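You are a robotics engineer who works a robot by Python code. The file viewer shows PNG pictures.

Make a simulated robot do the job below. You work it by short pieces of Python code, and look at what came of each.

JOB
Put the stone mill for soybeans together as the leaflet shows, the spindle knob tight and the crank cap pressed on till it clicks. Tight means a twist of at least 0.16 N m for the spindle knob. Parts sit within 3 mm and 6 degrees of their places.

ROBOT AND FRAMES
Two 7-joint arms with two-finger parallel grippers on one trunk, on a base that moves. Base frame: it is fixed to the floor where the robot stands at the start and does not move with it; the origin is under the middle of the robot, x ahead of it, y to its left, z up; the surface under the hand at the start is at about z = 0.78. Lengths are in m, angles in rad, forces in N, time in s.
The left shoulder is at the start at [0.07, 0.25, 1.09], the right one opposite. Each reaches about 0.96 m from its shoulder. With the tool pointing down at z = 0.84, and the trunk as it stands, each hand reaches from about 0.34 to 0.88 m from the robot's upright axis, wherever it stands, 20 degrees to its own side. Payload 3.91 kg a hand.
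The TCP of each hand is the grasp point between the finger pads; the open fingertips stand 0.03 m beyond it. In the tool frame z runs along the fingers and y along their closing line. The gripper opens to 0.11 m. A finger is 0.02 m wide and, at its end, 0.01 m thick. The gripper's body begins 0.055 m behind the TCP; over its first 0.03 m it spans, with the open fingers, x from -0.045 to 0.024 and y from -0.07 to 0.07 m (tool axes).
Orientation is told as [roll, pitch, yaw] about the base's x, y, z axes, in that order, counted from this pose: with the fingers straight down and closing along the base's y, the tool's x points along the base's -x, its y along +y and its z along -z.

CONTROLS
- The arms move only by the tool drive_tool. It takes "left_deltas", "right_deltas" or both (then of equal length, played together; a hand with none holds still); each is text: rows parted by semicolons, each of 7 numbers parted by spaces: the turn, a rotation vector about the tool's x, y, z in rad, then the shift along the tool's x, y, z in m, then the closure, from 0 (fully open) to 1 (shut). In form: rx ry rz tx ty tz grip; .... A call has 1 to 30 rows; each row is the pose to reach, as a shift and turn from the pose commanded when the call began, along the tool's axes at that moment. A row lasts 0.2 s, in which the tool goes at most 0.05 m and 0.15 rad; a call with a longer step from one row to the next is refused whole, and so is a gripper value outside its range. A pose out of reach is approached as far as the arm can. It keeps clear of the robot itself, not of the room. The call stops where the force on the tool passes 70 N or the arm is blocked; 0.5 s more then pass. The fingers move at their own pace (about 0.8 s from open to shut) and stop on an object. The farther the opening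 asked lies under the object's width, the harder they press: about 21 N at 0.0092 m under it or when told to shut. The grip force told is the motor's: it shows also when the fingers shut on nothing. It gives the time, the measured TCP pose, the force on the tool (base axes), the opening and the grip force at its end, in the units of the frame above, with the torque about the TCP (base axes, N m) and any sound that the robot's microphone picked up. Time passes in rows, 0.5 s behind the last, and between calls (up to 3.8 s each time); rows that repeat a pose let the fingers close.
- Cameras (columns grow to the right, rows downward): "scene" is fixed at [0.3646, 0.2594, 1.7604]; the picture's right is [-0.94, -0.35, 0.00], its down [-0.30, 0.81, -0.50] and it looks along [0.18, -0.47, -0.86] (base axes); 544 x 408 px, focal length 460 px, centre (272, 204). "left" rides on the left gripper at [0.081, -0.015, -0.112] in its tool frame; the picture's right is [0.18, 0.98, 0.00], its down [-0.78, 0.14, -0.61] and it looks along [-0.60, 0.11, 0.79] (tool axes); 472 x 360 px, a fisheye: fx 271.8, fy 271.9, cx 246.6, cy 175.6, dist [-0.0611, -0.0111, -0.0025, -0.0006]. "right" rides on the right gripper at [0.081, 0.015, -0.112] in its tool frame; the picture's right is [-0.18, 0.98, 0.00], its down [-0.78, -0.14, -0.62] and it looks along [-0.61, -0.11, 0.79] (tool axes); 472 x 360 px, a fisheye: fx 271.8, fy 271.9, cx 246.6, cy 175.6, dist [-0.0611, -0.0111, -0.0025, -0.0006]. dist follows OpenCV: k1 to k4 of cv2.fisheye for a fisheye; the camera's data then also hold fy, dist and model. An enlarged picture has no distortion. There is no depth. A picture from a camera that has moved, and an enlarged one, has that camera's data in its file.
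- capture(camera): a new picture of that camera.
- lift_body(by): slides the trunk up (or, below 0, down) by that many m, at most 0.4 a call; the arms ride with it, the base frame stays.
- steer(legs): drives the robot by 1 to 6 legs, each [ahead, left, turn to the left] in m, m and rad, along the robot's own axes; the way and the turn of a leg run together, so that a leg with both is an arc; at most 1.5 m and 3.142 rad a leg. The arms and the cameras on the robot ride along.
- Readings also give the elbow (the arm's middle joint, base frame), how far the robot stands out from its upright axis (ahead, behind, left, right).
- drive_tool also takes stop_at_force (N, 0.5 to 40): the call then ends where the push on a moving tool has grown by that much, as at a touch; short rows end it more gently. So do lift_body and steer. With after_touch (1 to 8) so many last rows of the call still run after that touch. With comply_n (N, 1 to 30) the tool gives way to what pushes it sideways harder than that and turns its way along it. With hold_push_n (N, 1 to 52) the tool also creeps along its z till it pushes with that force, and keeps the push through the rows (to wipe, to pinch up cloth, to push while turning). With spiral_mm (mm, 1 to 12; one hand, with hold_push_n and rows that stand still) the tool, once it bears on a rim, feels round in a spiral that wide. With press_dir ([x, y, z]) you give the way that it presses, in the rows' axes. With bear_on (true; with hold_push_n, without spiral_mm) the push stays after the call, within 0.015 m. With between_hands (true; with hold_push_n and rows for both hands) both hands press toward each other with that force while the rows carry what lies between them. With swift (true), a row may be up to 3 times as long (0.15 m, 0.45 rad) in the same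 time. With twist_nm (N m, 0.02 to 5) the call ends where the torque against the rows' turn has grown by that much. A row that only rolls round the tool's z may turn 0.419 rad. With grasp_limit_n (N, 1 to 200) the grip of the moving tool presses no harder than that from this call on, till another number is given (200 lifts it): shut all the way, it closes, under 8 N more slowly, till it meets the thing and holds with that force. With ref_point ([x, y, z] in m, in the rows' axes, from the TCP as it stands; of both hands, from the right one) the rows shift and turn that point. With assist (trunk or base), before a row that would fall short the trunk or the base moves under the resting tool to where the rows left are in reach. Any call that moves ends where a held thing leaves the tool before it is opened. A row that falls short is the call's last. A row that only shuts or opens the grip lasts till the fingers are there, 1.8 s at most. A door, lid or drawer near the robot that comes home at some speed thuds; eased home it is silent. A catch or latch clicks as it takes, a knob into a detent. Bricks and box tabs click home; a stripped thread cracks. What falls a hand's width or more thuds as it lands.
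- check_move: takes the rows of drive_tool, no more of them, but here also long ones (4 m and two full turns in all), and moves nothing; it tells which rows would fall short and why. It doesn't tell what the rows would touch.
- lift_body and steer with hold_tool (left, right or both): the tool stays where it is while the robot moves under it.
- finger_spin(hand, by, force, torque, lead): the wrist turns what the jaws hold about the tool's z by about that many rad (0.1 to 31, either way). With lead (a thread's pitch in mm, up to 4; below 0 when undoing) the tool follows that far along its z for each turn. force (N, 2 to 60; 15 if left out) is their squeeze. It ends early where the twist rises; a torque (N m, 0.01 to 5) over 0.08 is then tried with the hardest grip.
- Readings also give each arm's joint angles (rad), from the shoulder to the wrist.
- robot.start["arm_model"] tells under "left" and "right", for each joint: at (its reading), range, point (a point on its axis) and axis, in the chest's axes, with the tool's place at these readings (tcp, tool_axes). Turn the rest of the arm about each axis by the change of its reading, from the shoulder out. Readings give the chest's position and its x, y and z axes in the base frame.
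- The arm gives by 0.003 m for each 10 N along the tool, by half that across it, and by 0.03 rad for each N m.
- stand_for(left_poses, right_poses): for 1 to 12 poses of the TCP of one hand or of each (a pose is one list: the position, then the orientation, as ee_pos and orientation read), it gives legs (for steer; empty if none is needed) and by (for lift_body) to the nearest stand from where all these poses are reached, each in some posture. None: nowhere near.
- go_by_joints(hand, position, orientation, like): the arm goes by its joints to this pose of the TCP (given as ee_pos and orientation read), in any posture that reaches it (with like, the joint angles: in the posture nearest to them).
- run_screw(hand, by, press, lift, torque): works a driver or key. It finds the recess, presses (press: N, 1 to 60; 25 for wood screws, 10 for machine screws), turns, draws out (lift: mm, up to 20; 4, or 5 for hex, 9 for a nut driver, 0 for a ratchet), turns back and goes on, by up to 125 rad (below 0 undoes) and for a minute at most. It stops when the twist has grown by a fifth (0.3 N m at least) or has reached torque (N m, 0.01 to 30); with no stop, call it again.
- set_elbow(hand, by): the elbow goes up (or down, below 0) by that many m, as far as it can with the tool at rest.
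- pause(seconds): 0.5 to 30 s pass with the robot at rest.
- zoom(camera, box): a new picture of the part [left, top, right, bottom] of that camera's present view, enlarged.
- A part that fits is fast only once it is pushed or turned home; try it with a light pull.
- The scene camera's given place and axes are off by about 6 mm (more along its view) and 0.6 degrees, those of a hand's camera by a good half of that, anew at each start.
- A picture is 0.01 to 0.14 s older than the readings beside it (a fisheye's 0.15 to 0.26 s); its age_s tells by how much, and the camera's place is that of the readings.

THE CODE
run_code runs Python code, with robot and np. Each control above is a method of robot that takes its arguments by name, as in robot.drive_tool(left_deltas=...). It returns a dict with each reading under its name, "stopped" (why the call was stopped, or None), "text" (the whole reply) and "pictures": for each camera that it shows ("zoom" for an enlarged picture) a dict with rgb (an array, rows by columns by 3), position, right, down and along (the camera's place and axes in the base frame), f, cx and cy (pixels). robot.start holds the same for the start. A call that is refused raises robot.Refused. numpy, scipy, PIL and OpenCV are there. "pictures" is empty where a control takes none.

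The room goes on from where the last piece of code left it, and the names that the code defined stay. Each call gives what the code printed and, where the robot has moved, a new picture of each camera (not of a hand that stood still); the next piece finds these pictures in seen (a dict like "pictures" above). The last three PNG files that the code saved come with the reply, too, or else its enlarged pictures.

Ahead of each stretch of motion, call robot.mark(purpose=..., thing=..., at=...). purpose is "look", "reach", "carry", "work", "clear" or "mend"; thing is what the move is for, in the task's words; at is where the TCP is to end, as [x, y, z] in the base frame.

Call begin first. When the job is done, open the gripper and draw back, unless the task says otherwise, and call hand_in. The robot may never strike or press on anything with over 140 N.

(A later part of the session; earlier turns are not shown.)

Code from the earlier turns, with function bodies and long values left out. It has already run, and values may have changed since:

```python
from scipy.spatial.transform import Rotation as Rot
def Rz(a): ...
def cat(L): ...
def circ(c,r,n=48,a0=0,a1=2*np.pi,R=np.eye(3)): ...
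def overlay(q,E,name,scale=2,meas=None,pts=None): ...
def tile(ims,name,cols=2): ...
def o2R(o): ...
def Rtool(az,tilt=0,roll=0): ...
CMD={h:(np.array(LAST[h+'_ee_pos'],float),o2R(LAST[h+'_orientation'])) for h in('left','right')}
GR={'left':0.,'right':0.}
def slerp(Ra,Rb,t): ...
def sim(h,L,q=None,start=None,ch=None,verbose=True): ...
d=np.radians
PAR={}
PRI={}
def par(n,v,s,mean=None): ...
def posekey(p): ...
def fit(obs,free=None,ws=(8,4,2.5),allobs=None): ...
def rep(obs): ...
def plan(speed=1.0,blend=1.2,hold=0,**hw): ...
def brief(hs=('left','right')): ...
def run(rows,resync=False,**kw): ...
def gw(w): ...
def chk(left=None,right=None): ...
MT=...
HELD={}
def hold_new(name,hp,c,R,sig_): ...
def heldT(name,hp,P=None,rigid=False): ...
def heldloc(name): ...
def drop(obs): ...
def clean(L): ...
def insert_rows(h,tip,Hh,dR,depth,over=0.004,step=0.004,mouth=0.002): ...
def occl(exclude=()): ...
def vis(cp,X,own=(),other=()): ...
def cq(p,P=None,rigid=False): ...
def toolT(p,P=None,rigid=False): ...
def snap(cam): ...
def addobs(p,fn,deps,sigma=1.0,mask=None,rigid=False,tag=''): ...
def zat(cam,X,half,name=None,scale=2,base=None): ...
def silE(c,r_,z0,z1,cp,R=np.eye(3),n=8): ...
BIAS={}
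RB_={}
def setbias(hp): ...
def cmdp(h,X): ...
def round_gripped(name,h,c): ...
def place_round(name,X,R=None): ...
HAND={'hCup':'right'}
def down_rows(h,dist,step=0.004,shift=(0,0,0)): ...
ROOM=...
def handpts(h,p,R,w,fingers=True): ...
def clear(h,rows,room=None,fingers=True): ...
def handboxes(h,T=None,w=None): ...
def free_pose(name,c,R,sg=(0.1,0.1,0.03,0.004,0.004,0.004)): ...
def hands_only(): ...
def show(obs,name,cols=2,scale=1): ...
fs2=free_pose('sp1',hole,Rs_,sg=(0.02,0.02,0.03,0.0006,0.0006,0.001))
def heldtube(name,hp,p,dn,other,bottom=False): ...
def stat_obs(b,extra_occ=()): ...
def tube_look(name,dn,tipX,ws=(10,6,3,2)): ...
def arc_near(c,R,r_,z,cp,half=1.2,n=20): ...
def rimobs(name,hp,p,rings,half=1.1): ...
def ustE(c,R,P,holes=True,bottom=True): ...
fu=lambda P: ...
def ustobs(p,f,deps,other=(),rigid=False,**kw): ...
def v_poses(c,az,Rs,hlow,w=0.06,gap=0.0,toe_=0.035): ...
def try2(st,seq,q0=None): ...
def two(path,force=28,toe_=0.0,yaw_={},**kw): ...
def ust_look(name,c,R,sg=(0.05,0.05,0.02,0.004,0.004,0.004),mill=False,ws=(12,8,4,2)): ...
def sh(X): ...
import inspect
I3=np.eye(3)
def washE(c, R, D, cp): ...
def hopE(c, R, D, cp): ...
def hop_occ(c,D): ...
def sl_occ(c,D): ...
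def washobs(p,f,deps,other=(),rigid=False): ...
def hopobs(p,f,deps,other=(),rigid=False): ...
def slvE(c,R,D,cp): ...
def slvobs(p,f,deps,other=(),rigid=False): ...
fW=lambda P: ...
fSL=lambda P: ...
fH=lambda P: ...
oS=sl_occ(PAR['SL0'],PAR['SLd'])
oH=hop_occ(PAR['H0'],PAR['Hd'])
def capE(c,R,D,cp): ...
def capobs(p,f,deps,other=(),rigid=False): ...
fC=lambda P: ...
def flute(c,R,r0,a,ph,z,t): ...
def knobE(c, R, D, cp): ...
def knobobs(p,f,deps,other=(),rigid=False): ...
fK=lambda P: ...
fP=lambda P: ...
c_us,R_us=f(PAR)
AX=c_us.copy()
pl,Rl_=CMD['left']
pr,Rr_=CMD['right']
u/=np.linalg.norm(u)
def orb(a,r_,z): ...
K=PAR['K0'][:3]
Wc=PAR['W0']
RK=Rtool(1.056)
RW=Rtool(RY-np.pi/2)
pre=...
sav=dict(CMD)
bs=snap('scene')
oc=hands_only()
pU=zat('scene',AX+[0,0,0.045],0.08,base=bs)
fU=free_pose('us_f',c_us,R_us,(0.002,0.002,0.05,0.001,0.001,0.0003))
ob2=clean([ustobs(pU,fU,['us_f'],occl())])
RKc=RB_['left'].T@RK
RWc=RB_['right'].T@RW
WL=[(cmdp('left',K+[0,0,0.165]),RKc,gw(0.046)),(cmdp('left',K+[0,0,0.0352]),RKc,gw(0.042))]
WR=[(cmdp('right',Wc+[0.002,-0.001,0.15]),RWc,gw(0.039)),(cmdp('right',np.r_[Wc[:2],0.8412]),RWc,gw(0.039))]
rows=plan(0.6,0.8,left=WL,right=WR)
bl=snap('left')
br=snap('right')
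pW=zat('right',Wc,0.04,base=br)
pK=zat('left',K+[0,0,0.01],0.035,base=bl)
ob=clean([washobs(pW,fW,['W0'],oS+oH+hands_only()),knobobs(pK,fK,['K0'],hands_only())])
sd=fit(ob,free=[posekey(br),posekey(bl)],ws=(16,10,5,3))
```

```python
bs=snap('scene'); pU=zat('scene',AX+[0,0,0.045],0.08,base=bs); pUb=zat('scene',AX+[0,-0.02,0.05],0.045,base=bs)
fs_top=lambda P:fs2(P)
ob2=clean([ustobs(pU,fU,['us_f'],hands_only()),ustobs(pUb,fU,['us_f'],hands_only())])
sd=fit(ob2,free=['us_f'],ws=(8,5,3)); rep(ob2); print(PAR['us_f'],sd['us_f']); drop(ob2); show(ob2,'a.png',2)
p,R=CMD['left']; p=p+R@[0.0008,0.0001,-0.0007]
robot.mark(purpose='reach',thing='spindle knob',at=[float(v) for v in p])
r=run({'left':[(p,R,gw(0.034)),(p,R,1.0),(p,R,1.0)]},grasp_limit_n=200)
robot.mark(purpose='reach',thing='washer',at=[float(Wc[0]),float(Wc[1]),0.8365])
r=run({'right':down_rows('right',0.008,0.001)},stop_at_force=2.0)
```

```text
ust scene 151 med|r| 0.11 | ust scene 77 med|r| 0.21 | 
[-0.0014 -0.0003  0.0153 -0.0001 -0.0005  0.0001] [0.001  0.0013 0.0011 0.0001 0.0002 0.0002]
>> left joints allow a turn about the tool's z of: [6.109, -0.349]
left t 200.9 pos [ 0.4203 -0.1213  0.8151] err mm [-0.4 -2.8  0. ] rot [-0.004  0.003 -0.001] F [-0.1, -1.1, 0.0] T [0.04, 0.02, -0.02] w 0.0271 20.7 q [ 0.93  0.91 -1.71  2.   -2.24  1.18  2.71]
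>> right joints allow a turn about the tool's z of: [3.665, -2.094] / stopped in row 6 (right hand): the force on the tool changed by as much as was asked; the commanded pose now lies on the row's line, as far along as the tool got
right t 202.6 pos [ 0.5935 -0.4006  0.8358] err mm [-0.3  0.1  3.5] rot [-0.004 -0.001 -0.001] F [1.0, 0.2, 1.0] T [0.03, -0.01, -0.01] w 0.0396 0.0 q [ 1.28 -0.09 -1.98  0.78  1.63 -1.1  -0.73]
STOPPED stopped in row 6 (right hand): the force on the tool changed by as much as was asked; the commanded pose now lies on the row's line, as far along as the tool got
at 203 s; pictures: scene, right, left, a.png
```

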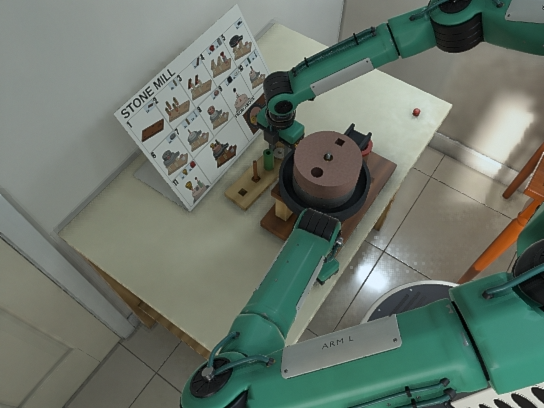

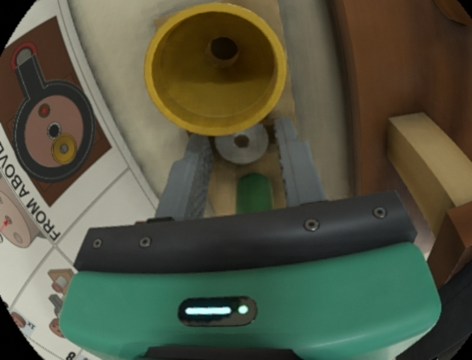

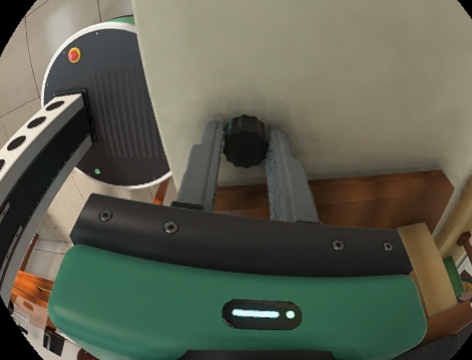

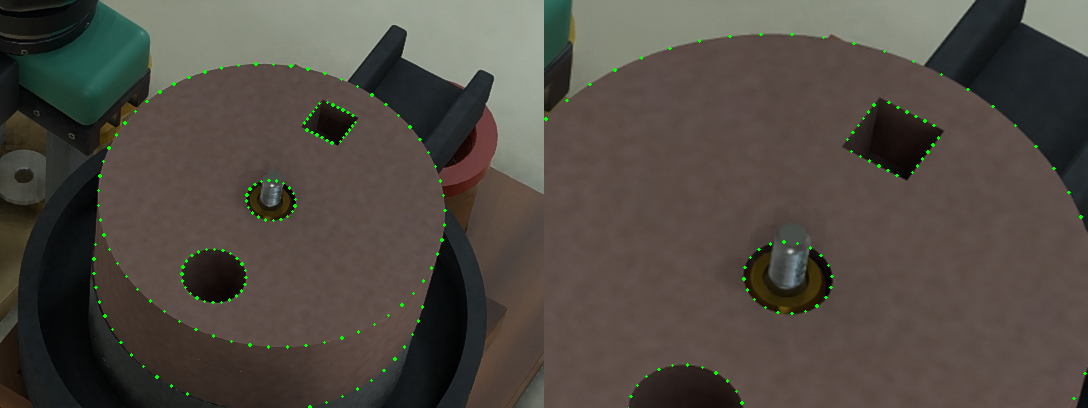

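```python
br=snap('right'); pW=zat('right',Wc,0.04,base=br)
ob=clean([washobs(pW,fW,['W0'],oS+oH+hands_only())]); fit(ob,free=[posekey(br)],ws=(10,5,3)); drop(ob)
tp,tR=toolT(br); print(tp,tR.T@(Wc-tp))
p,R=CMD['right']
r=run({'right':[(p,R,1.0)]},grasp_limit_n=10)
br=snap('right'); pW2=zat('right',Wc,0.04,base=br); pW3=zat('scene',Wc,0.035)
tile([pW,pW2,pW3],'a.png',3)
```

```text
[ 0.5947 -0.3978  0.8362] [ 0.001  -0.      0.0281]
>> right joints allow a turn about the tool's z of: [3.665, -2.094]
right t 203.7 pos [ 0.5935 -0.4007  0.8358] err mm [ 0.  -0.1  0. ] rot [-0.     0.005  0.001] F [1.1, -0.9, 0.2] T [-0.03, -0.08, 0.03] w 0.0313 10.7 q [ 1.28 -0.09 -1.98  0.78  1.63 -1.1  -0.73]
at 204 s; pictures: scene, right, a.png
```

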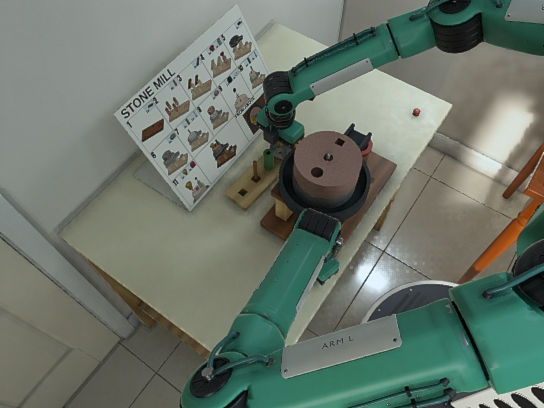

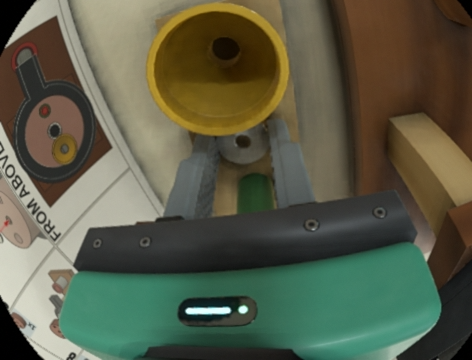

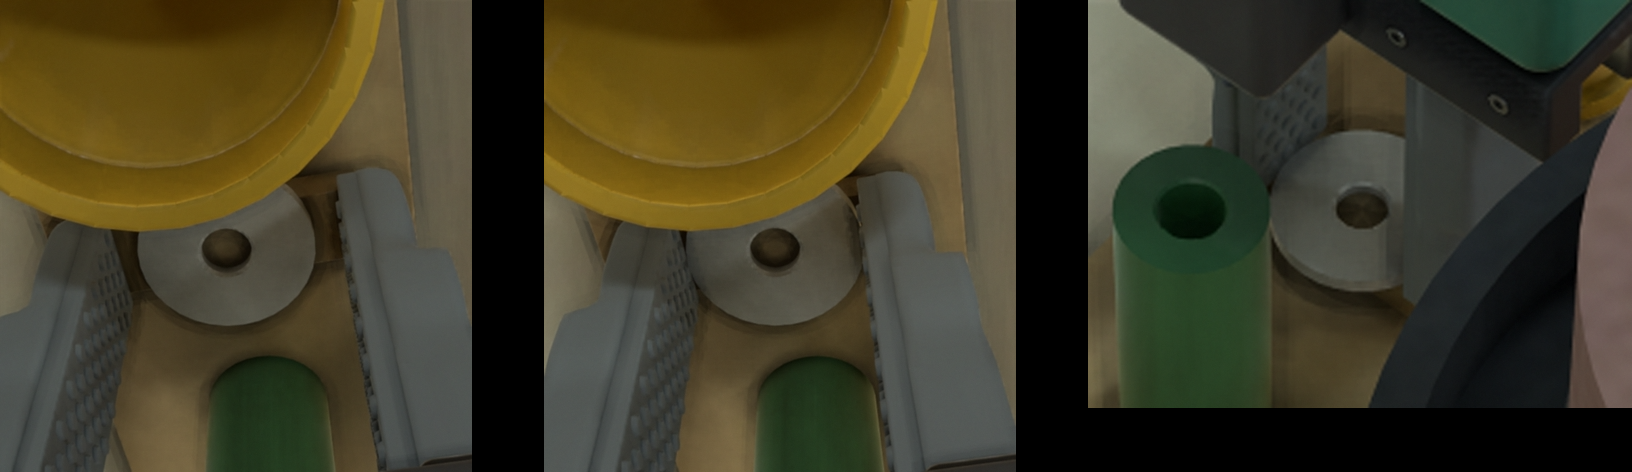

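```python
ob=clean([washobs(pW2,fW,['W0'],oS+oH+hands_only())]); fit(ob,free=[posekey(br)],ws=(10,5,3)); drop(ob)
round_gripped('wash','right',Wc); HAND['wash']='right'; setbias(br); print(BIAS['right'])
cs_,Rs_=fs2(PAR); TIP=cs_+Rs_[:,2]*PAR['SPd'][2]; print('tip',TIP)
p1,R1=place_round('wash',TIP+[0,0,0.003+0.007],RW); p1=cmdp('right',p1); p0=CMD['right'][0]
WR=[(p0+[0.001,-0.001,0.13],CMD['right'][1]),(p0+[-0.012,0.008,0.225],R1),(p0*0.5*np.array([1,1,0])+p1*np.array([.5,.5,1])+[0,0,0.022],R1),(p1+[0.006,-0.005,0.016],R1),(p1,R1)]
rows=plan(0.6,1.0,right=WR); clear('right',rows['right'])
robot.mark(purpose='carry',thing='washer',at=[float(v) for v in p1])
r=run(rows)
```

```text
in hand [0.0004 0.     0.0285]
[0.0017 0.0022 0.0009]
tip [ 0.4493 -0.279   1.0298]
right 17 rows; clearance {'leaflet': (0.074, 0), 'table': (0.036, 0), 'basin': (0.014, 0), 'spout': (0.071, 1), 'stone': (0.044, 0), 'pin': (0.064, 0), 'sleeve': (0.02, 0), 'hopper': (0.016, 0), 'rackb': (0.018, 0), 'railR': (0.013, 0), 'board': (0.066, 0), 'ustone': (0.023, 16), 'spindle': (0.006, 16)}
>> right joints allow a turn about the tool's z of: [3.142, -2.793]
right t 207.5 pos [ 0.4487 -0.281   1.0693] err mm [ 0.9 -0.4  1.8] rot [0.006 0.002 0.003] F [-0.2, -1.2, -0.4] T [0.03, 0.0, -0.02] w 0.0313 9.5 q [ 1.7   0.06 -1.86  1.66  1.68 -1.29 -0.08]
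at 207 s; pictures: scene, right
```

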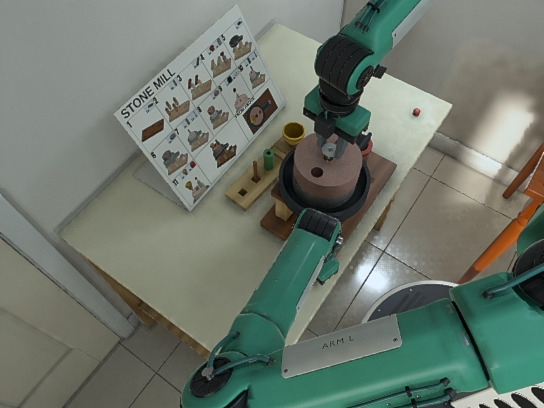

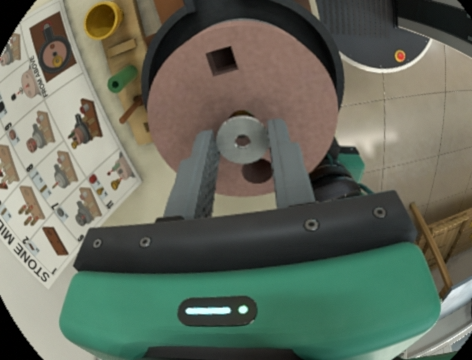

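```python
bs=snap('scene'); br=snap('right'); oc=hands_only()
cw,Rw_=heldT('wash',br); wo=[(cw,0.016,cw[2]-0.003,cw[2])]
q1=zat('right',cw,0.028,base=br); q2=zat('scene',cw-[0,0,0.01],0.03,base=bs); q3=zat('right',AX+[0,0,0.048],0.08,base=br); q4=zat('scene',AX+[0,0,0.045],0.08,base=bs)
PAR['wash'][:]=0; PRI['wash']=(np.zeros(6),np.array([0.03,0.05,0.0001,0.001,0.0004,0.0008]))
ob=clean([washobs(q1,lambda P:heldT('wash',br,P,True),['wash'],oc,rigid=True),washobs(q2,lambda P:heldT('wash',br,P),['wash',posekey(br)],oc),ustobs(q3,fU,['us_f'],oc+wo),ustobs(q4,fU,['us_f'],oc+wo)])
sd=fit(ob,free=['wash',posekey(br),'us_f'],ws=(14,8,4,2.5),allobs=ob+ob2); rep(ob); drop(ob)
cw,Rw_=heldT('wash',br); print('washer',cw,Rw_[:,2],PAR['wash'],PAR['us_f']); print(fU(PAR)[0]+fU(PAR)[1][:,2]*0.048)
# spindle tip in the earlier clear scene picture
par('TIP',TIP,[0.001,0.001,0.0004])
def tipE(c,cp): return cat([arc_near(c,I3,0.003,0,2*c-cp,1.2,10),silE(c,0.00385,-0.012,-0.002,cp,n=8)])
o=addobs(pUb,lambda P:tipE(P['TIP'],cq(pUb)['position']),['TIP']); sd=fit([o],free=['TIP'],ws=(6,3)); drop([o]); print('tip',PAR['TIP'],sd)
show(ob+[o],'a.png',3)
```

```text
wash right 84 med|r| 0.33 | wash scene 67 med|r| 0.42 | ust right 108 med|r| 0.16 | ust scene 105 med|r| 0.11 | 
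washer [ 0.4482 -0.2799  1.0412] [ 0.0028 -0.0093  1.    ] [-0.0017 -0.0011  0.     -0.0005  0.0005  0.0005] [-0.0016 -0.0002  0.0156 -0.0001 -0.0006  0.    ]
[ 0.4489 -0.2798  1.0146]
tip [ 0.4493 -0.2798  1.0299] {'TIP': array([0.0001, 0.0003, 0.0004])}
at 207 s; pictures: a.png
```

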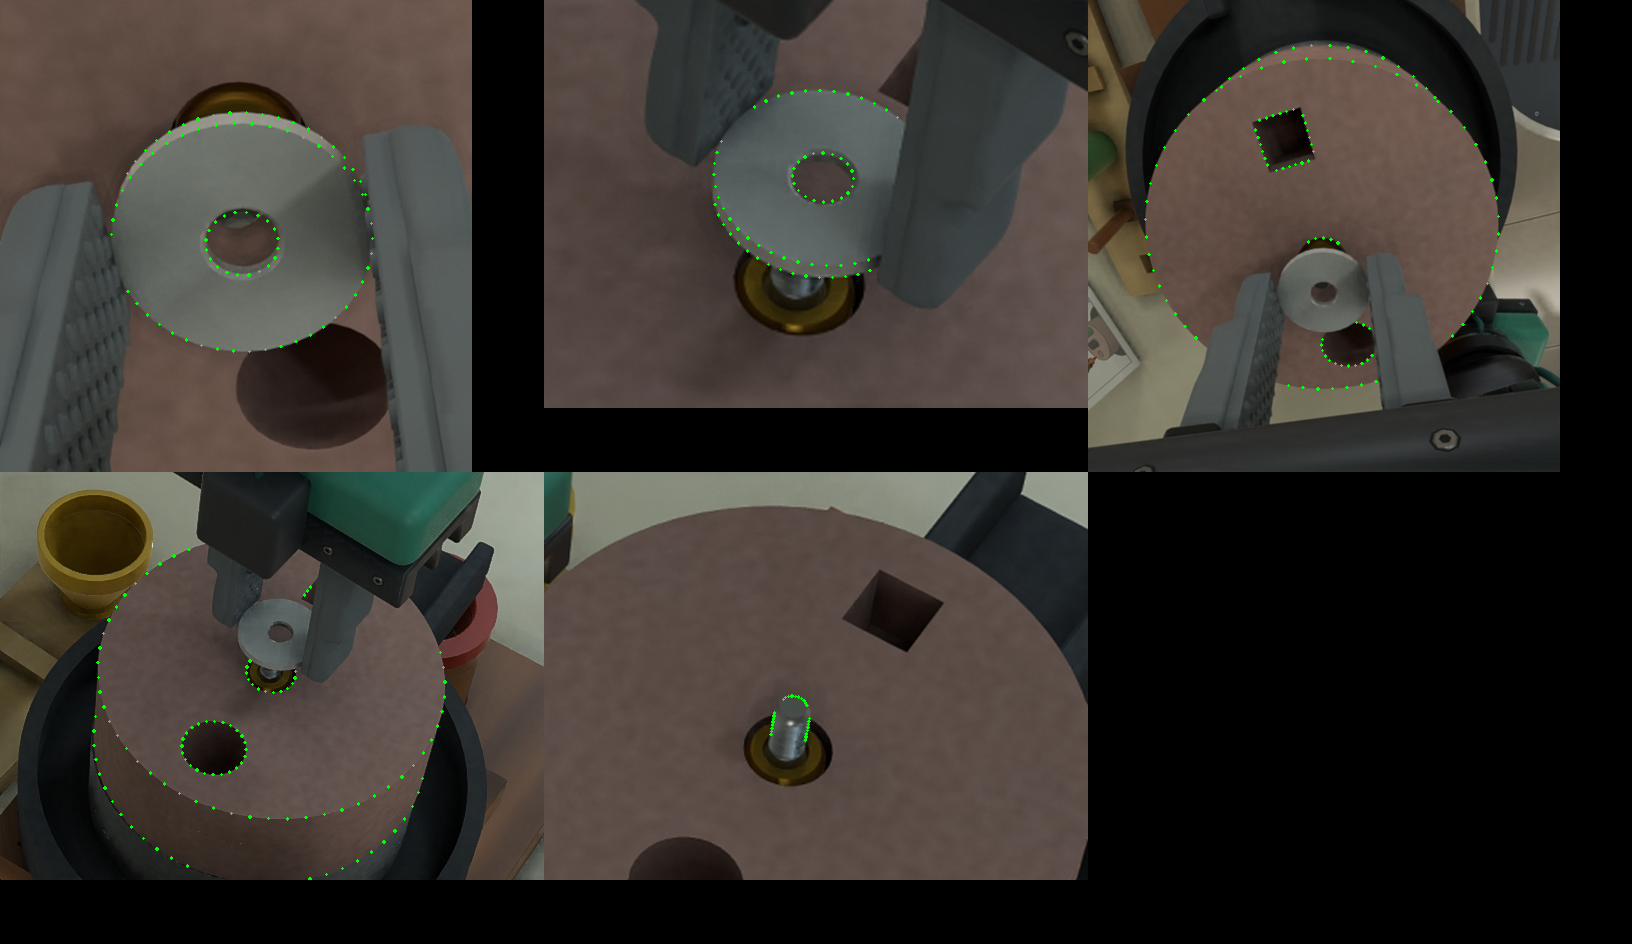

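```python
TIP=PAR['TIP'].copy()
bot=cw-Rw_[:,2]*0.003; dR=Rot.from_rotvec(np.cross(Rw_[:,2],[0,0,1.])).as_matrix()
rows=insert_rows('right',bot,TIP,dR,0.0153,over=0.002,step=0.003,mouth=0.003)
robot.mark(purpose='carry',thing='washer',at=[float(v) for v in rows[-1][0]+[0,0,0.002]])
r=run({'right':rows},stop_at_force=3.0)
bs=snap('scene'); br=snap('right'); cw,Rw_=heldT('wash',br); print(cw)
tile([zat('right',cw,0.028,base=br),zat('scene',cw,0.03,base=bs)],'a.png',2)
```

```text
>> right joints allow a turn about the tool's z of: [3.142, -2.793] / stopped in row 8 (right hand): the force on the tool changed by as much as was asked; the commanded pose now lies on the row's line, as far along as the tool got
right t 209.8 pos [ 0.4493 -0.2799  1.0452] err mm [0.4 0.4 3.3] rot [0.003 0.002 0.004] F [0.4, -0.2, 1.2] T [0.02, 0.0, -0.01] w 0.0313 10.1 q [ 1.68  0.04 -1.89  1.65  1.65 -1.26 -0.07]
STOPPED stopped in row 8 (right hand): the force on the tool changed by as much as was asked; the commanded pose now lies on the row's line, as far along as the tool got
[ 0.4493 -0.2801  1.0188]
at 210 s; pictures: scene, right, a.png
```

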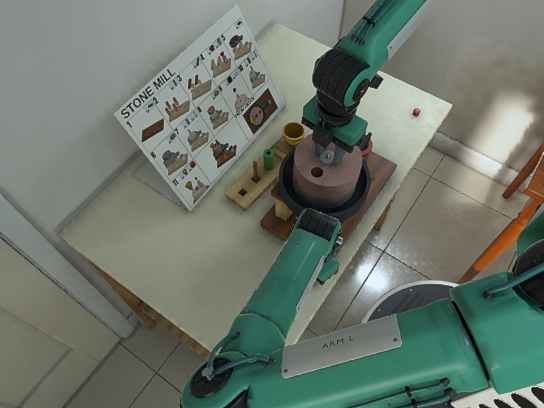

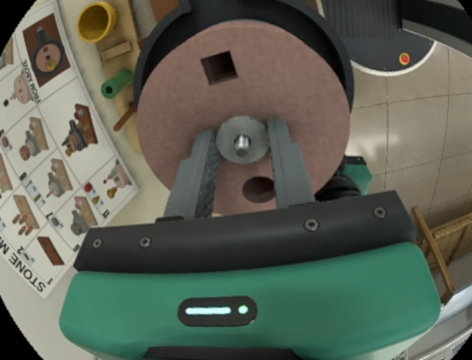

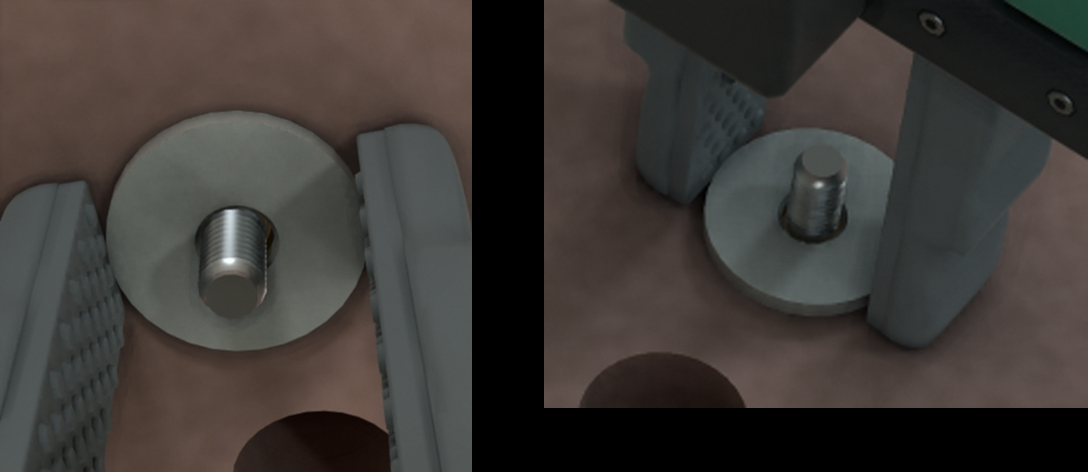

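```python
cU,RU=fU(PAR); UT=cU+RU[:,2]*PAR['Ud'][1]; SQ=UT+RU[:,0]*PAR['Ud'][5]; FH=UT-RU[:,0]*PAR['Ud'][3]; print(UT,SQ,FH)
def camof(h,p,R): return p+R@MT[h][1],R@MT[h][0]
def viewtest(h,p,R,X,w=0.019):
    cp,Rc=camof(h,p,R); c=(np.array(X)-cp)@Rc; r_=np.hypot(c[:,0],c[:,1]); t=np.arctan2(r_,c[:,2])
    uv=np.c_[246.6+271.8*t*c[:,0]/r_,175.6+271.8*t*c[:,1]/r_]
    print(np.round(uv).tolist(),vis(cp,np.array(X),(),handboxes(h,(p,R),w)+[(p+R@[0,0,0.024],R,[0.01,0.01,0.008])]),'elev',np.round(np.degrees(np.arctan2(cp[2]-X[0][2],np.linalg.norm((cp-X[0])[:2])))),'dist',np.round(np.linalg.norm(cp-X[0]),3))
Xs=[TIP,SQ,SQ+[0,0,0.07],FH,FH+[0,0,0.05],SQ+[0,0,0.1]]
for az,rad,z,tl,daz in [(-1.95,0.19,1.08,25,0),(-1.95,0.19,1.08,35,0),(-1.95,0.19,1.10,35,0.3),(-2.2,0.19,1.10,35,0.0),(-2.2,0.19,1.08,35,0.35),(-2.2,0.19,1.1,40,0.35),(-2.2,0.19,1.1,40,-0.35)]:
    R=Rtool(az+np.pi+daz,d(tl),np.pi); p=orb(az,rad,z); print(az,rad,z,tl,daz); viewtest('right',p,R,Xs); sim('right',[(p,R)])
```

```text
[ 0.4489 -0.2798  1.0145] [ 0.4382 -0.3245  1.0145] [ 0.459  -0.238   1.0144]
-1.95 0.19 1.08 25 0
[[268.0, 205.0], [257.0, 178.0], [263.0, 241.0], [274.0, 205.0], [278.0, 240.0], [266.0, 271.0]] [False  True False False False False] elev 21.0 dist 0.332
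[ 0.379 -0.456  1.08 ] [ 1.39  0.77 -1.54  2.04  1.57 -1.13 -0.37] err 0.000 elbow [ 0.09 -0.8   1.27]
-1.95 0.19 1.08 35 0
[[264.0, 178.0], [253.0, 153.0], [260.0, 217.0], [270.0, 175.0], [274.0, 210.0], [264.0, 246.0]] [ True False False False False False] elev 17.0 dist 0.334
[ 0.379 -0.456  1.08 ] [ 1.3   0.84 -1.47  2.04  1.63 -1.   -0.48] err 0.000 elbow [ 0.06 -0.81  1.24]
-1.95 0.19 1.1 35 0.3
[[217.0, 167.0], [213.0, 140.0], [217.0, 202.0], [219.0, 167.0], [222.0, 201.0], [219.0, 231.0]] [False False False False False False] elev 20.0 dist 0.34
[ 0.379 -0.456  1.1  ] [ 1.32  0.79 -1.43  1.95  1.84 -1.17 -0.84] err 0.000 elbow [ 0.08 -0.8   1.25]
-2.2 0.19 1.1 35 0.0
[[262.0, 163.0], [242.0, 140.0], [248.0, 200.0], [275.0, 160.0], [280.0, 194.0], [251.0, 228.0]] [False False  True False False False] elev 20.0 dist 0.341
[ 0.337 -0.433  1.1  ] [ 1.35  0.89 -1.52  2.27  1.37 -0.95  0.03] err 0.000 elbow [ 0.05 -0.81  1.26]
-2.2 0.19 1.08 35 0.35
[[210.0, 183.0], [197.0, 158.0], [200.0, 222.0], [219.0, 180.0], [222.0, 215.0], [202.0, 252.0]] [False False False False False False] elev 17.0 dist 0.333
[ 0.337 -0.433  1.08 ] [ 1.3   0.86 -1.49  2.15  1.63 -1.   -0.5 ] err 0.000 elbow [ 0.05 -0.81  1.25]
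-2.2 0.19 1.1 40 0.35
[[207.0, 154.0], [193.0, 129.0], [198.0, 192.0], [216.0, 152.0], [219.0, 186.0], [200.0, 221.0]] [False  True False False False False] elev 18.0 dist 0.339
[ 0.337 -0.433  1.1  ] [ 1.28  0.89 -1.44  2.15  1.71 -0.97 -0.56] err 0.000 elbow [ 0.04 -0.81  1.24]
-2.2 0.19 1.1 40 -0.35
[[312.0, 138.0], [285.0, 119.0], [295.0, 181.0], [329.0, 133.0], [336.0, 168.0], [299.0, 209.0]] [ True  True False  True  True False] elev 18.0 dist 0.333
[ 0.337 -0.433  1.1  ] [ 1.28  0.9  -1.5   2.38  0.97 -0.97  0.58] err 0.000 elbow [ 0.04 -0.81  1.24]
at 210 s; pictures: none, as the robot has not moved
```

```python
AZC=-1.5
for az,rad,z,tl in [(-2.25,0.18,1.09,25),(-2.35,0.18,1.09,25),(-2.35,0.18,1.09,30),(-2.45,0.18,1.09,30),(-2.35,0.18,1.07,30)]:
    R=Rtool(AZC+np.pi,d(tl),np.pi); p=orb(az,rad,z); print(az,rad,z,tl); viewtest('right',p,R,Xs); sim('right',[(p,R)])
C=PAR['C0']; RC=Rtool(AZC)
p0,R0=CMD['right']
WR=[(p0+[0,0,0.045],R0,gw(0.042)),(np.r_[orb(-1.95,0.12,0)[:2],1.085],Rtool(-1.8),gw(0.04)),(np.r_[C[:2]+[0.015,0.04],0.97],RC,gw(0.036)),(C+[0,0,0.11],RC,gw(0.034)),(C+[0,0,0.05],RC,gw(0.034))]
rows=plan(1.0,1.2,right=WR); clear('right',rows['right']); sim('right',WR); chk(right=WR)
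```

```text
-2.25 0.18 1.09 25
[[154.0, 192.0], [149.0, 159.0], [142.0, 226.0], [160.0, 195.0], [158.0, 232.0], [141.0, 258.0]] [ True  True False  True False False] elev 24.0 dist 0.314
[ 0.336 -0.419  1.09 ] [ 1.42  0.72 -1.55  2.08  1.72 -1.22 -0.74] err 0.000 elbow [ 0.11 -0.79  1.27]
-2.35 0.18 1.09 25
[[139.0, 189.0], [132.0, 155.0], [124.0, 223.0], [147.0, 192.0], [145.0, 230.0], [121.0, 256.0]] [ True  True False  True False False] elev 24.0 dist 0.31
[ 0.322 -0.407  1.09 ] [ 1.42  0.72 -1.55  2.13  1.7  -1.21 -0.69] err 0.000 elbow [ 0.11 -0.79  1.27]
-2.35 0.18 1.09 30
[[137.0, 178.0], [129.0, 146.0], [124.0, 215.0], [146.0, 180.0], [144.0, 218.0], [123.0, 249.0]] [ True  True  True  True  True False] elev 22.0 dist 0.31
[ 0.322 -0.407  1.09 ] [ 1.36  0.75 -1.51  2.11  1.75 -1.18 -0.76] err 0.000 elbow [ 0.1  -0.79  1.26]
-2.45 0.18 1.09 30
[[123.0, 175.0], [113.0, 141.0], [105.0, 212.0], [133.0, 177.0], [131.0, 216.0], [103.0, 247.0]] [ True  True  True  True  True False] elev 23.0 dist 0.305
[ 0.31  -0.394  1.09 ] [ 1.36  0.74 -1.52  2.15  1.72 -1.16 -0.7 ] err 0.000 elbow [ 0.1  -0.79  1.25]
-2.35 0.18 1.07 30
[[136.0, 195.0], [127.0, 164.0], [123.0, 237.0], [145.0, 195.0], [144.0, 234.0], [123.0, 272.0]] [ True  True False  True False False] elev 19.0 dist 0.303
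[ 0.322 -0.407  1.07 ] [ 1.33  0.75 -1.52  2.1   1.71 -1.16 -0.77] err 0.000 elbow [ 0.1  -0.79  1.24]
right 16 rows; clearance {'table': (0.02, 15), 'spout': (0.076, 6), 'stone': (0.058, 0), 'cap': (0.007, 15), 'ustone': (0.01, 0), 'spindle': (-0.0, 0)}
[ 0.449 -0.28   1.09 ] [ 1.68  0.07 -1.78  1.66  1.66 -1.37 -0.08] err 0.000 elbow [ 0.29 -0.6   1.36]
[ 0.405 -0.391  1.085] [ 1.65  0.38 -1.78  1.89  1.59 -1.38 -0.24] err 0.000 elbow [ 0.22 -0.7   1.35]
[ 0.308 -0.636  0.97 ] [ 1.29  1.   -1.66  1.97  1.3  -1.33 -1.03] err 0.000 elbow [ 0.   -0.82  1.25]
[ 0.293 -0.676  0.889] [ 1.09  1.02 -1.6   1.84  1.2  -1.22 -1.16] err 0.000 elbow [-0.02 -0.82  1.21]
[ 0.293 -0.676  0.829] [ 0.94  0.96 -1.54  1.73  1.12 -1.16 -1.19] err 0.000 elbow [-0.02 -0.81  1.17]
right 5 rows: every row is in reach
at 210 s; pictures: scene
```

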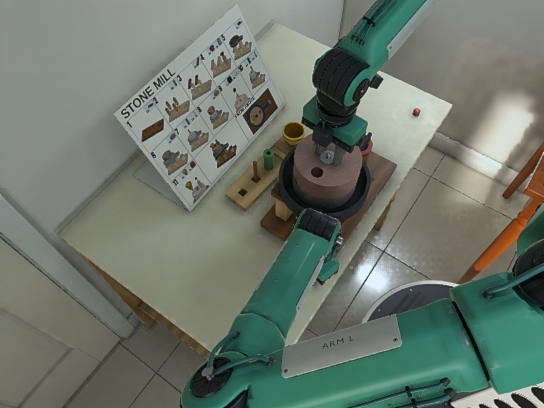

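```python
bl=snap('left'); pK=zat('left',K+[0,0,0.01],0.035,base=bl)
par('K1',PAR['K0'].copy(),[0.001,0.001,0.0002,0.05]); fK1=lambda P:(P['K1'][:3],Rz(P['K1'][3]))
ob=clean([knobobs(pK,fK1,['K1'],hands_only())]); fit(ob,free=['K1',posekey(bl)],ws=(10,5,3)); rep(ob); drop(ob)
tp,tR=toolT(bl); print(PAR['K1'],tR.T@(PAR['K1'][:3]-tp))
hold_new('knob',bl,*fK1(PAR),[0.005,0.01,0.03,0.0006,0.0004,0.0008]); HAND['knob']='left'; setbias(bl); print(BIAS)
p1,R1=place_round('knob',TIP+[0,0,0.007],Rtool(0.75)); p1=p1-np.array([0,0.0015,0]); pl0=CMD['left'][0]
WL=[(pl0+[-0.001,0.005,0.12],CMD['left'][1]),(pl0+[0.002,0.0,0.245],Rtool(0.98)),(np.r_[0.45*pl0[:2]+0.55*p1[:2],p1[2]+0.025],Rtool(0.82)),(p1+[-0.001,0.007,0.016],R1),(p1,R1)]
pre={'right':[(p0+[0,0,0.0005],R0,gw(0.042))]*2,'left':[(*CMD['left'],1.0)]*2}
g0=GR['right']; GR['right']=gw(0.042)
WR=[(p0+[0,0,0.04],R0,gw(0.042)),(np.r_[orb(-1.95,0.12,0)[:2],1.085],Rtool(-1.8),gw(0.04)),(np.r_[C[:2]+[0.015,0.04],0.97],RC,gw(0.036)),(cmdp('right',C+[0,0,0.115]),RC,gw(0.034)),(cmdp('right',C+[0,0,0.056]),RC,gw(0.034))]
rows=plan(0.9,1.1,left=WL,right=WR); GR['right']=g0
def mutual(rows):
    out=[]
    for a,b in zip(rows['left'],rows['right']):
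        X=handpts('left',a[0],a[1],0.11*(1-a[2])); Y=handpts('right',b[0],b[1],0.11*(1-b[2]))
        out.append(np.sqrt(((X[:,None]-Y[None])**2).sum(2).min()))
    return np.round(out,3)
print(mutual(rows)); clear('left',rows['left']); clear('right',rows['right'])
rows={h:pre[h]+rows[h] for h in rows}
robot.mark(purpose='carry',thing='spindle knob (left hand); the right hand lets go of the washer and reaches for the crank cap',at=[float(v) for v in p1])
if mutual(rows).min()>0.04: r=run(rows)
```

```text
knob left 25 med|r| 0.76 | 
[ 0.4197 -0.1196  0.7794  0.2309] [ 0.0012 -0.0008  0.0356]
in hand [ 0.0012 -0.0008  0.0356]
{'right': array([0.0017, 0.0022, 0.0009]), 'left': array([-0.0008, -0.0024, -0.0001])}
[0.087 0.093 0.109 0.137 0.175 0.212 0.246 0.279 0.312 0.335 0.344 0.351 0.349 0.345 0.334 0.328 0.326]
left 17 rows; clearance {'table': (0.01, 0), 'basin': (0.006, 0), 'stone': (0.036, 0), 'railL': (0.018, 0), 'board': (0.023, 0), 'ustone': (0.027, 16), 'spindle': (0.01, 16)}
right 17 rows; clearance {'table': (0.025, 16), 'spout': (0.075, 7), 'stone': (0.058, 0), 'cap': (0.011, 16), 'ustone': (0.01, 0), 'spindle': (0.016, 0)}
>> left joints allow a turn about the tool's z of: [5.411, -0.524] / right joints allow a turn about the tool's z of: [4.189, -1.92]
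left t 215.0 pos [ 0.4498 -0.2857  1.0729] err mm [ 0.6 -3.1  0.4] rot [0.016 0.    1.25 ] F [-0.5, 0.7, -0.1] T [0.0, 0.04, 0.0] w 0.0271 21.4 q [ 1.39  0.61 -1.49  2.01 -1.72  1.61  2.55]
right t 215.0 pos [ 0.2911 -0.6783  0.8338] err mm [-0.2 -0.6 -0.4] rot [-0.009 -0.01   1.245] F [-0.2, 0.3, 0.4] T [0.03, 0.0, 0.01] w 0.0348 0.1 q [ 1.4   0.9  -2.15  1.76  1.27 -0.9  -1.05]
at 215 s; pictures: scene, right, left, 733_zoom.png
```

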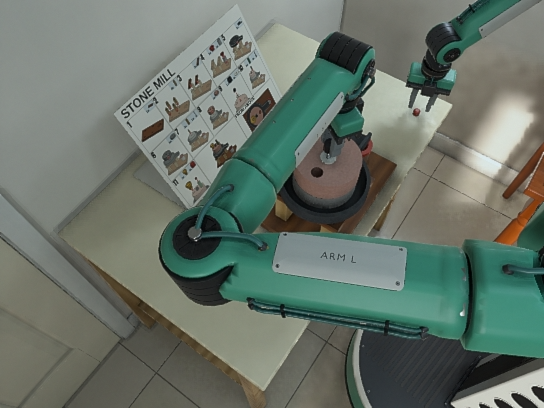

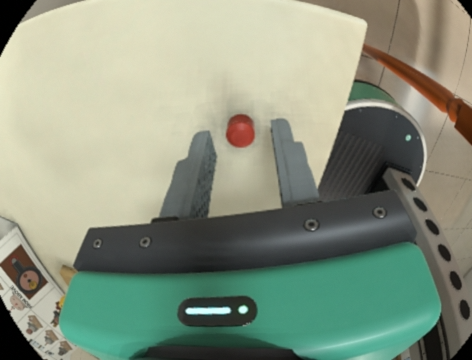

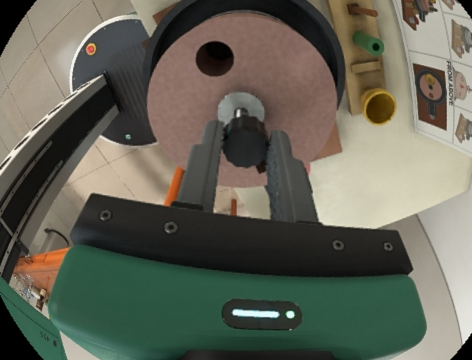

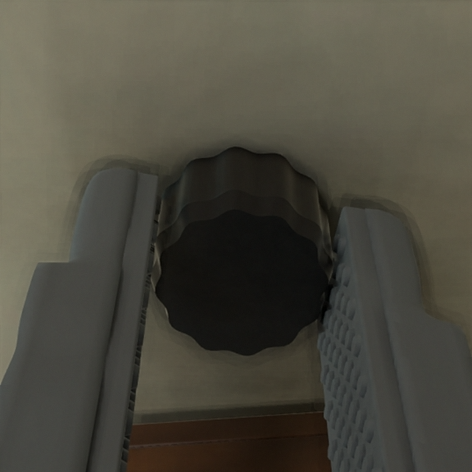

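```python
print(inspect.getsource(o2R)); 
mine={'u','K','C','R0','R1','p0','p1','AX','TIP','UT','SQ','FH','oc','ob','ob2','bot','pre','sav','best','ims','pk','o','q1','q2','q3','q4','e','I3','RY','RC','RW','RK','Wc','Xs','pl','pr','a0','WL','WR','rows','r','p','R','b','X','tp','tR','cw','wo','dR','oS','oH','fU','fW','fH','fC','fK','fP','fSL','sd','sv_','k','ph','uv','h','off','g0','az','z','tl','rad','cU','RU','n','bs','bl','br','zs','orb','mutual','flute','camof','ql','qr','pl0','pW','pK','pU'}
import types,dis
def gl(code):
    s={i.argval for i in dis.get_instructions(code) if i.opname in('LOAD_GLOBAL',)}
    for c_ in code.co_consts:
        if isinstance(c_,types.CodeType): s|=gl(c_)
    return s
for n_,v_ in list(globals().items()):
    if isinstance(v_,types.FunctionType) and v_.__globals__ is globals():
        s_=gl(v_.__code__)&mine
        if s_: print(n_,s_)
```

```text
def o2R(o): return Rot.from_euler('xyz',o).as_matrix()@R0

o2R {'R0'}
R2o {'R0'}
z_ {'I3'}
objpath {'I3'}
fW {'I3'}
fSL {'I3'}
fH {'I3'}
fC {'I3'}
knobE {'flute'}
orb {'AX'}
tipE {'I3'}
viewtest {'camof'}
at 215 s; pictures: none, as the robot has not moved
```

```python
R0=np.diag([-1.,1,-1])
def o2R(o): return Rot.from_euler('xyz',o).as_matrix()@np.diag([-1.,1,-1])
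brief()
bs=snap('scene'); bl=snap('left'); br=snap('right'); oc=hands_only()
q1=zat('right',C+[0,0,0.008],0.03,base=br); q2=zat('scene',C+[0,0,0.008],0.03,base=bs)
ob=clean([capobs(q1,fC,['C0'],oc),capobs(q2,fC,['C0'],oc)])
sd=fit(ob,free=['C0',posekey(br)],ws=(14,8,4,2.5)); rep(ob); drop(ob); C=PAR['C0'].copy(); setbias(br)
tp,tR=toolT(br); print('cap',C,'in tool',tR.T@(C-tp),BIAS['right'],tR[:,2])
show(ob,'a.png',2)
```

```text
left t 215.0 pos [ 0.4498 -0.2857  1.0729] err mm [ 0.6 -3.1  0.4] rot [-0.001 -0.001  0.005] F [-0.5, 0.7, -0.1] T [0.0, 0.04, 0.0] w 0.0271 21.4 q [ 1.39  0.61 -1.49  2.01 -1.72  1.61  2.55]
right t 215.0 pos [ 0.2911 -0.6783  0.8338] err mm [-0.2 -0.6 -0.4] rot [ 0.    -0.002  0.   ] F [-0.2, 0.3, 0.4] T [0.03, 0.0, 0.01] w 0.0348 0.1 q [ 1.4   0.9  -2.15  1.76  1.27 -0.9  -1.05]
cap right 88 med|r| 0.35 | cap scene 87 med|r| 0.58 | 
cap [ 0.2927 -0.6755  0.7795] in tool [-0.0027 -0.0017  0.0552] [-0.0001 -0.0006  0.0006] [ 0.0012  0.0023 -1.    ]
at 215 s; pictures: a.png
```

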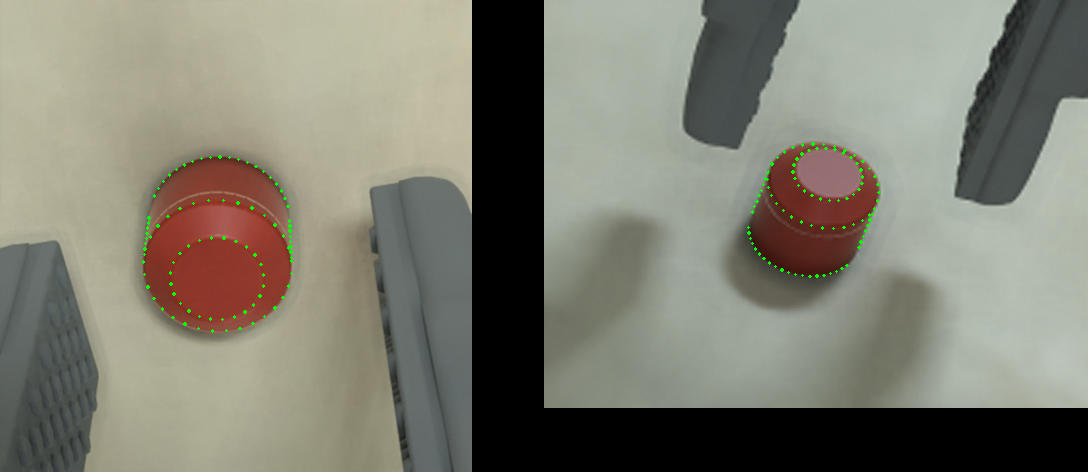

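```python
pc=cmdp('right',C+[0,0,0.0343]); Rc=CMD['right'][1]
rows=plan(0.4,0.3,right=[(pc+[0,0,0.011],Rc,gw(0.03)),(pc,Rc,gw(0.026))])['right']
rows=rows+[(pc,Rc,gw(0.026)),(pc,Rc,1.0)]
robot.mark(purpose='reach',thing='crank cap',at=[float(v) for v in pc])
r=run({'right':rows},grasp_limit_n=200)
br=snap('right'); bs=snap('scene'); oc=hands_only()
par('C1',C,[0.001,0.001,0.0002]); fC1=lambda P:(P['C1'],I3)
q1=zat('right',C+[0,0,0.008],0.025,base=br); q2=zat('scene',C+[0,0,0.008],0.03,base=bs)
ob=clean([capobs(q1,fC1,['C1'],oc),capobs(q2,fC1,['C1'],oc)])
sd=fit(ob,free=['C1',posekey(br)],ws=(10,6,3)); rep(ob); drop(ob); setbias(br)
tp,tR=toolT(br); print('cap',PAR['C1'],'in tool',tR.T@(PAR['C1']-tp),BIAS['right'],tR[:,2]); show(ob,'a.png',2)
```

```text
>> right joints allow a turn about the tool's z of: [4.189, -1.92]
right t 216.4 pos [ 0.2921 -0.6753  0.8125] err mm [-0.7 -0.5 -0.7] rot [ 0.002 -0.001  0.   ] F [0.5, 0.5, 0.2] T [0.01, 0.03, 0.01] w 0.018 20.4 q [ 1.36  0.87 -2.14  1.72  1.26 -0.87 -1.05]
cap right 40 med|r| 0.99 | cap scene 73 med|r| 1.49 | 
cap [ 0.2919 -0.6758  0.7796] in tool [0.0001 0.0016 0.0341] [ 0.0006 -0.001   0.0005] [ 0.0015  0.0052 -1.    ]
at 216 s; pictures: scene, right, a.png
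```

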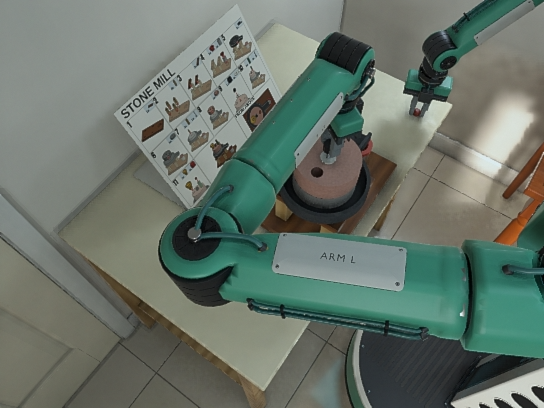

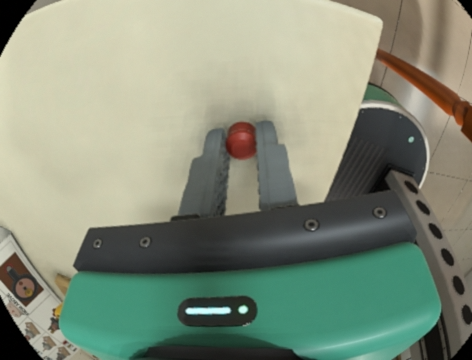

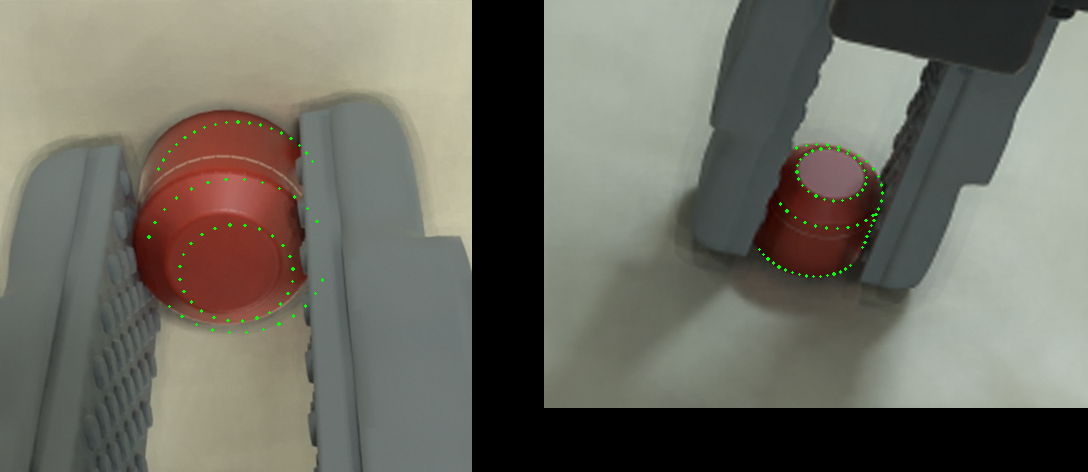

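```python
HELD['cap']=(np.array([0.001,0,0.034]),tR.T@I3); par('cap',np.zeros(6),[0.01,0.02,0.0001,0.001,0.0004,0.0005]); HAND['cap']='right'
fcap_r=lambda P:heldT('cap',br,P,True)
ob=clean([capobs(q1,fcap_r,['cap'],oc,rigid=True)]); fit(ob,free=['cap'],ws=(10,6,3)); rep(ob); 
ob+=clean([capobs(q2,lambda P:heldT('cap',br,P),['cap',posekey(br)],oc)]); PAR[posekey(br)][:]=0; fit(ob,free=['cap',posekey(br)],ws=(8,5,3)); rep(ob); drop(ob)
print(heldloc('cap')[0],heldloc('cap')[1][:,2],heldT('cap',br)[0]); show(ob,'a.png',2)
RWAIT=Rtool(AZC+np.pi,d(30),np.pi); PWAIT=orb(-2.35,0.19,1.09)
X=handpts('right',PWAIT,RWAIT,0.018); rr=np.linalg.norm(X[:,:2]-AX[:2],axis=1); print([(z_,round(rr[X[:,2]>z_].min(),3)) for z_ in(1.0,1.09,1.12,1.15,1.2)])
pc,Rc=CMD['right']
WR=[(pc+[0,0.002,0.06],Rc),(np.r_[0.65*pc[:2]+0.35*PWAIT[:2],1.02],slerp(Rc,RWAIT,0.5)),(PWAIT,RWAIT)]
rows=plan(1.0,1.4,right=WR); clear('right',rows['right']); sim('right',WR)
robot.mark(purpose='carry',thing='crank cap',at=[float(v) for v in PWAIT])
if rr[X[:,2]>1.12].min()>0.125: r=run(rows)
```

```text
cap right 64 med|r| 0.58 | 
cap right 65 med|r| 0.56 | cap scene 49 med|r| 1.37 | 
[0.0018 0.0005 0.034 ] [-0.0065 -0.0037 -1.    ] [ 0.2938 -0.6782  0.7805]
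[(1.0, np.float64(0.15)), (1.09, np.float64(0.15)), (1.12, np.float64(0.15)), (1.15, np.float64(0.154)), (1.2, np.float64(0.177))]
right 11 rows; clearance {'table': (0.014, 0), 'cap': (-0.004, 0)}
[ 0.293 -0.673  0.873] [ 1.14  1.   -1.7   1.82  1.2  -1.17 -1.13] err 0.000 elbow [-0.01 -0.82  1.22]
[ 0.301 -0.584  1.02 ] [ 1.24  1.02 -1.48  2.03  1.56 -1.35 -1.07] err 0.000 elbow [-0.01 -0.83  1.24]
[ 0.315 -0.414  1.09 ] [ 1.27  0.76 -1.4   2.13  1.72 -1.26 -0.75] err 0.000 elbow [ 0.09 -0.79  1.23]
>> right joints allow a turn about the tool's z of: [4.363, -2.269]
right t 219.6 pos [ 0.3146 -0.4143  1.0897] err mm [-0.9  0.1 -0.3] rot [-0.002  0.005 -0.003] F [-0.3, 0.6, 0.0] T [0.02, 0.0, 0.0] w 0.018 20.9 q [ 1.62  0.76 -1.81  2.14  1.86 -0.99 -0.8 ]
at 220 s; pictures: scene, right, a.png
```

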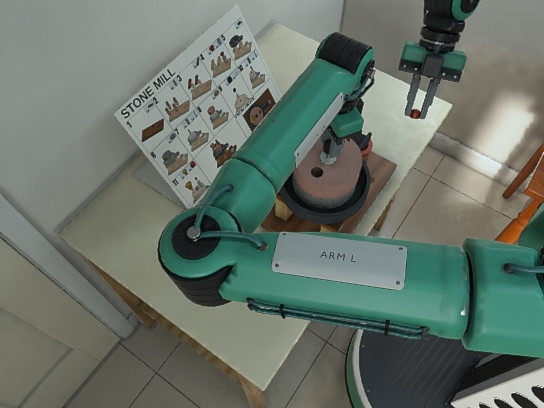

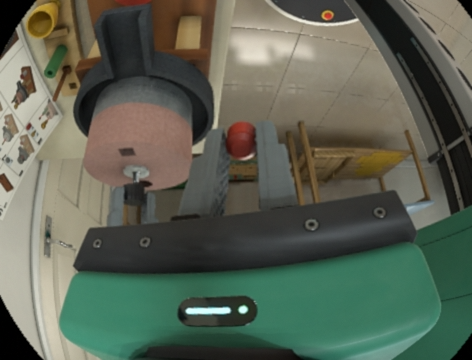

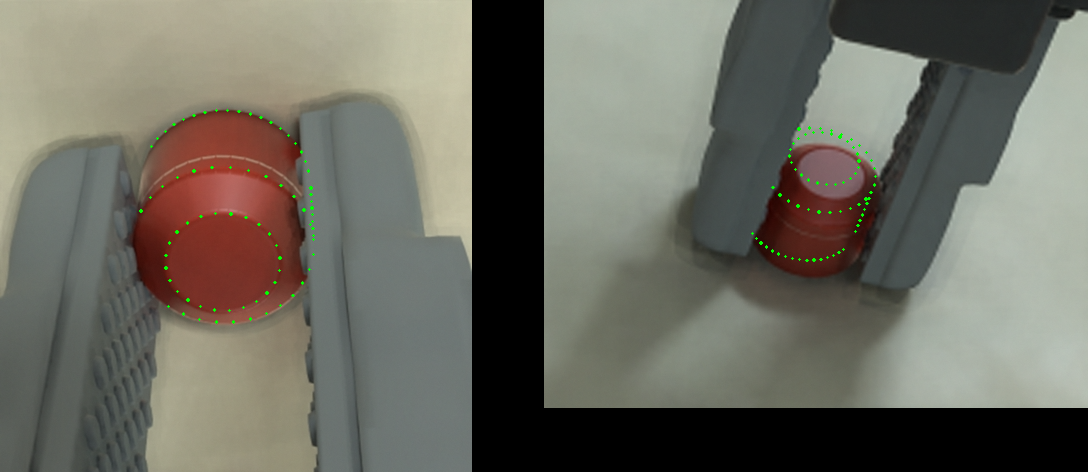

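```python
ROOM.pop('cap',None)
bs=snap('scene'); bl=snap('left'); br=snap('right'); oc=hands_only()
HELD['knob']=(np.array([0.0005,0,0.035]),HELD['knob'][1]); par('knob',np.zeros(6),[0.005,0.01,0.05,0.001,0.0005,0.001])
ck,Rk=heldT('knob',bl); ko=[(ck,0.0142,ck[2],ck[2]+0.018)]
qL=zat('left',ck,0.028,base=bl); qL2=zat('left',UT,0.08,base=bl); qR=zat('right',TIP+[0,0,0.004],0.03,base=br); qR2=zat('right',UT-[0,0,0.01],0.085,base=br); qS=zat('scene',TIP,0.03,base=bs)
ob=clean([knobobs(qL,lambda P:heldT('knob',bl,P,True),['knob'],oc,rigid=True)]); fit(ob,free=['knob'],ws=(12,6,3)); print(heldloc('knob')[0],PAR['knob'])
wo=[(UT,0.0162,UT[2],UT[2]+0.003)]
ob+=clean([ustobs(qL2,fU,['us_f'],oc+ko+wo),ustobs(qR2,fU,['us_f'],oc+ko+wo)])
fit(ob[1:],free=[posekey(bl),posekey(br)],ws=(12,6,3)); rep(ob)
ck,Rk=heldT('knob',bl); print('knob',ck,Rk[:,2],'tip',TIP,PAR[posekey(bl)],PAR[posekey(br)])
def knobS(c,R,cp): return cat([silE(c,0.0138,0.0,0.015,cp,R,n=6),flute(c,R,0.0135,0.0004,0,0,np.linspace(0,2*np.pi,60))])
ims=[overlay(cq(q),cat([knobS(ck,Rk,cq(q)['position']),circ(TIP,0.003,16),circ(UT+[0,0,0.0035],0.016,40)]),None,2) for q in(qL,qR,qS)]
drop(ob); show(ob,'a.png',3); tile(ims[1:],'b.png',2)
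```

```text
[ 0.0003 -0.0001  0.0348] [ 0.0023 -0.0008 -0.0376 -0.0002 -0.0001 -0.0002]
knob left 83 med|r| 0.14 | ust left 92 med|r| 0.19 | ust right 110 med|r| 0.16 | 
knob [ 0.4496 -0.283   1.0373] [ 0.0029 -0.0001  1.    ] tip [ 0.4493 -0.2798  1.0299] [-0.0007 -0.001   0.0002 -0.001   0.0001  0.0005] [-0.0007 -0.0001 -0.0003  0.0004  0.      0.0001]
at 220 s; pictures: a.png
```

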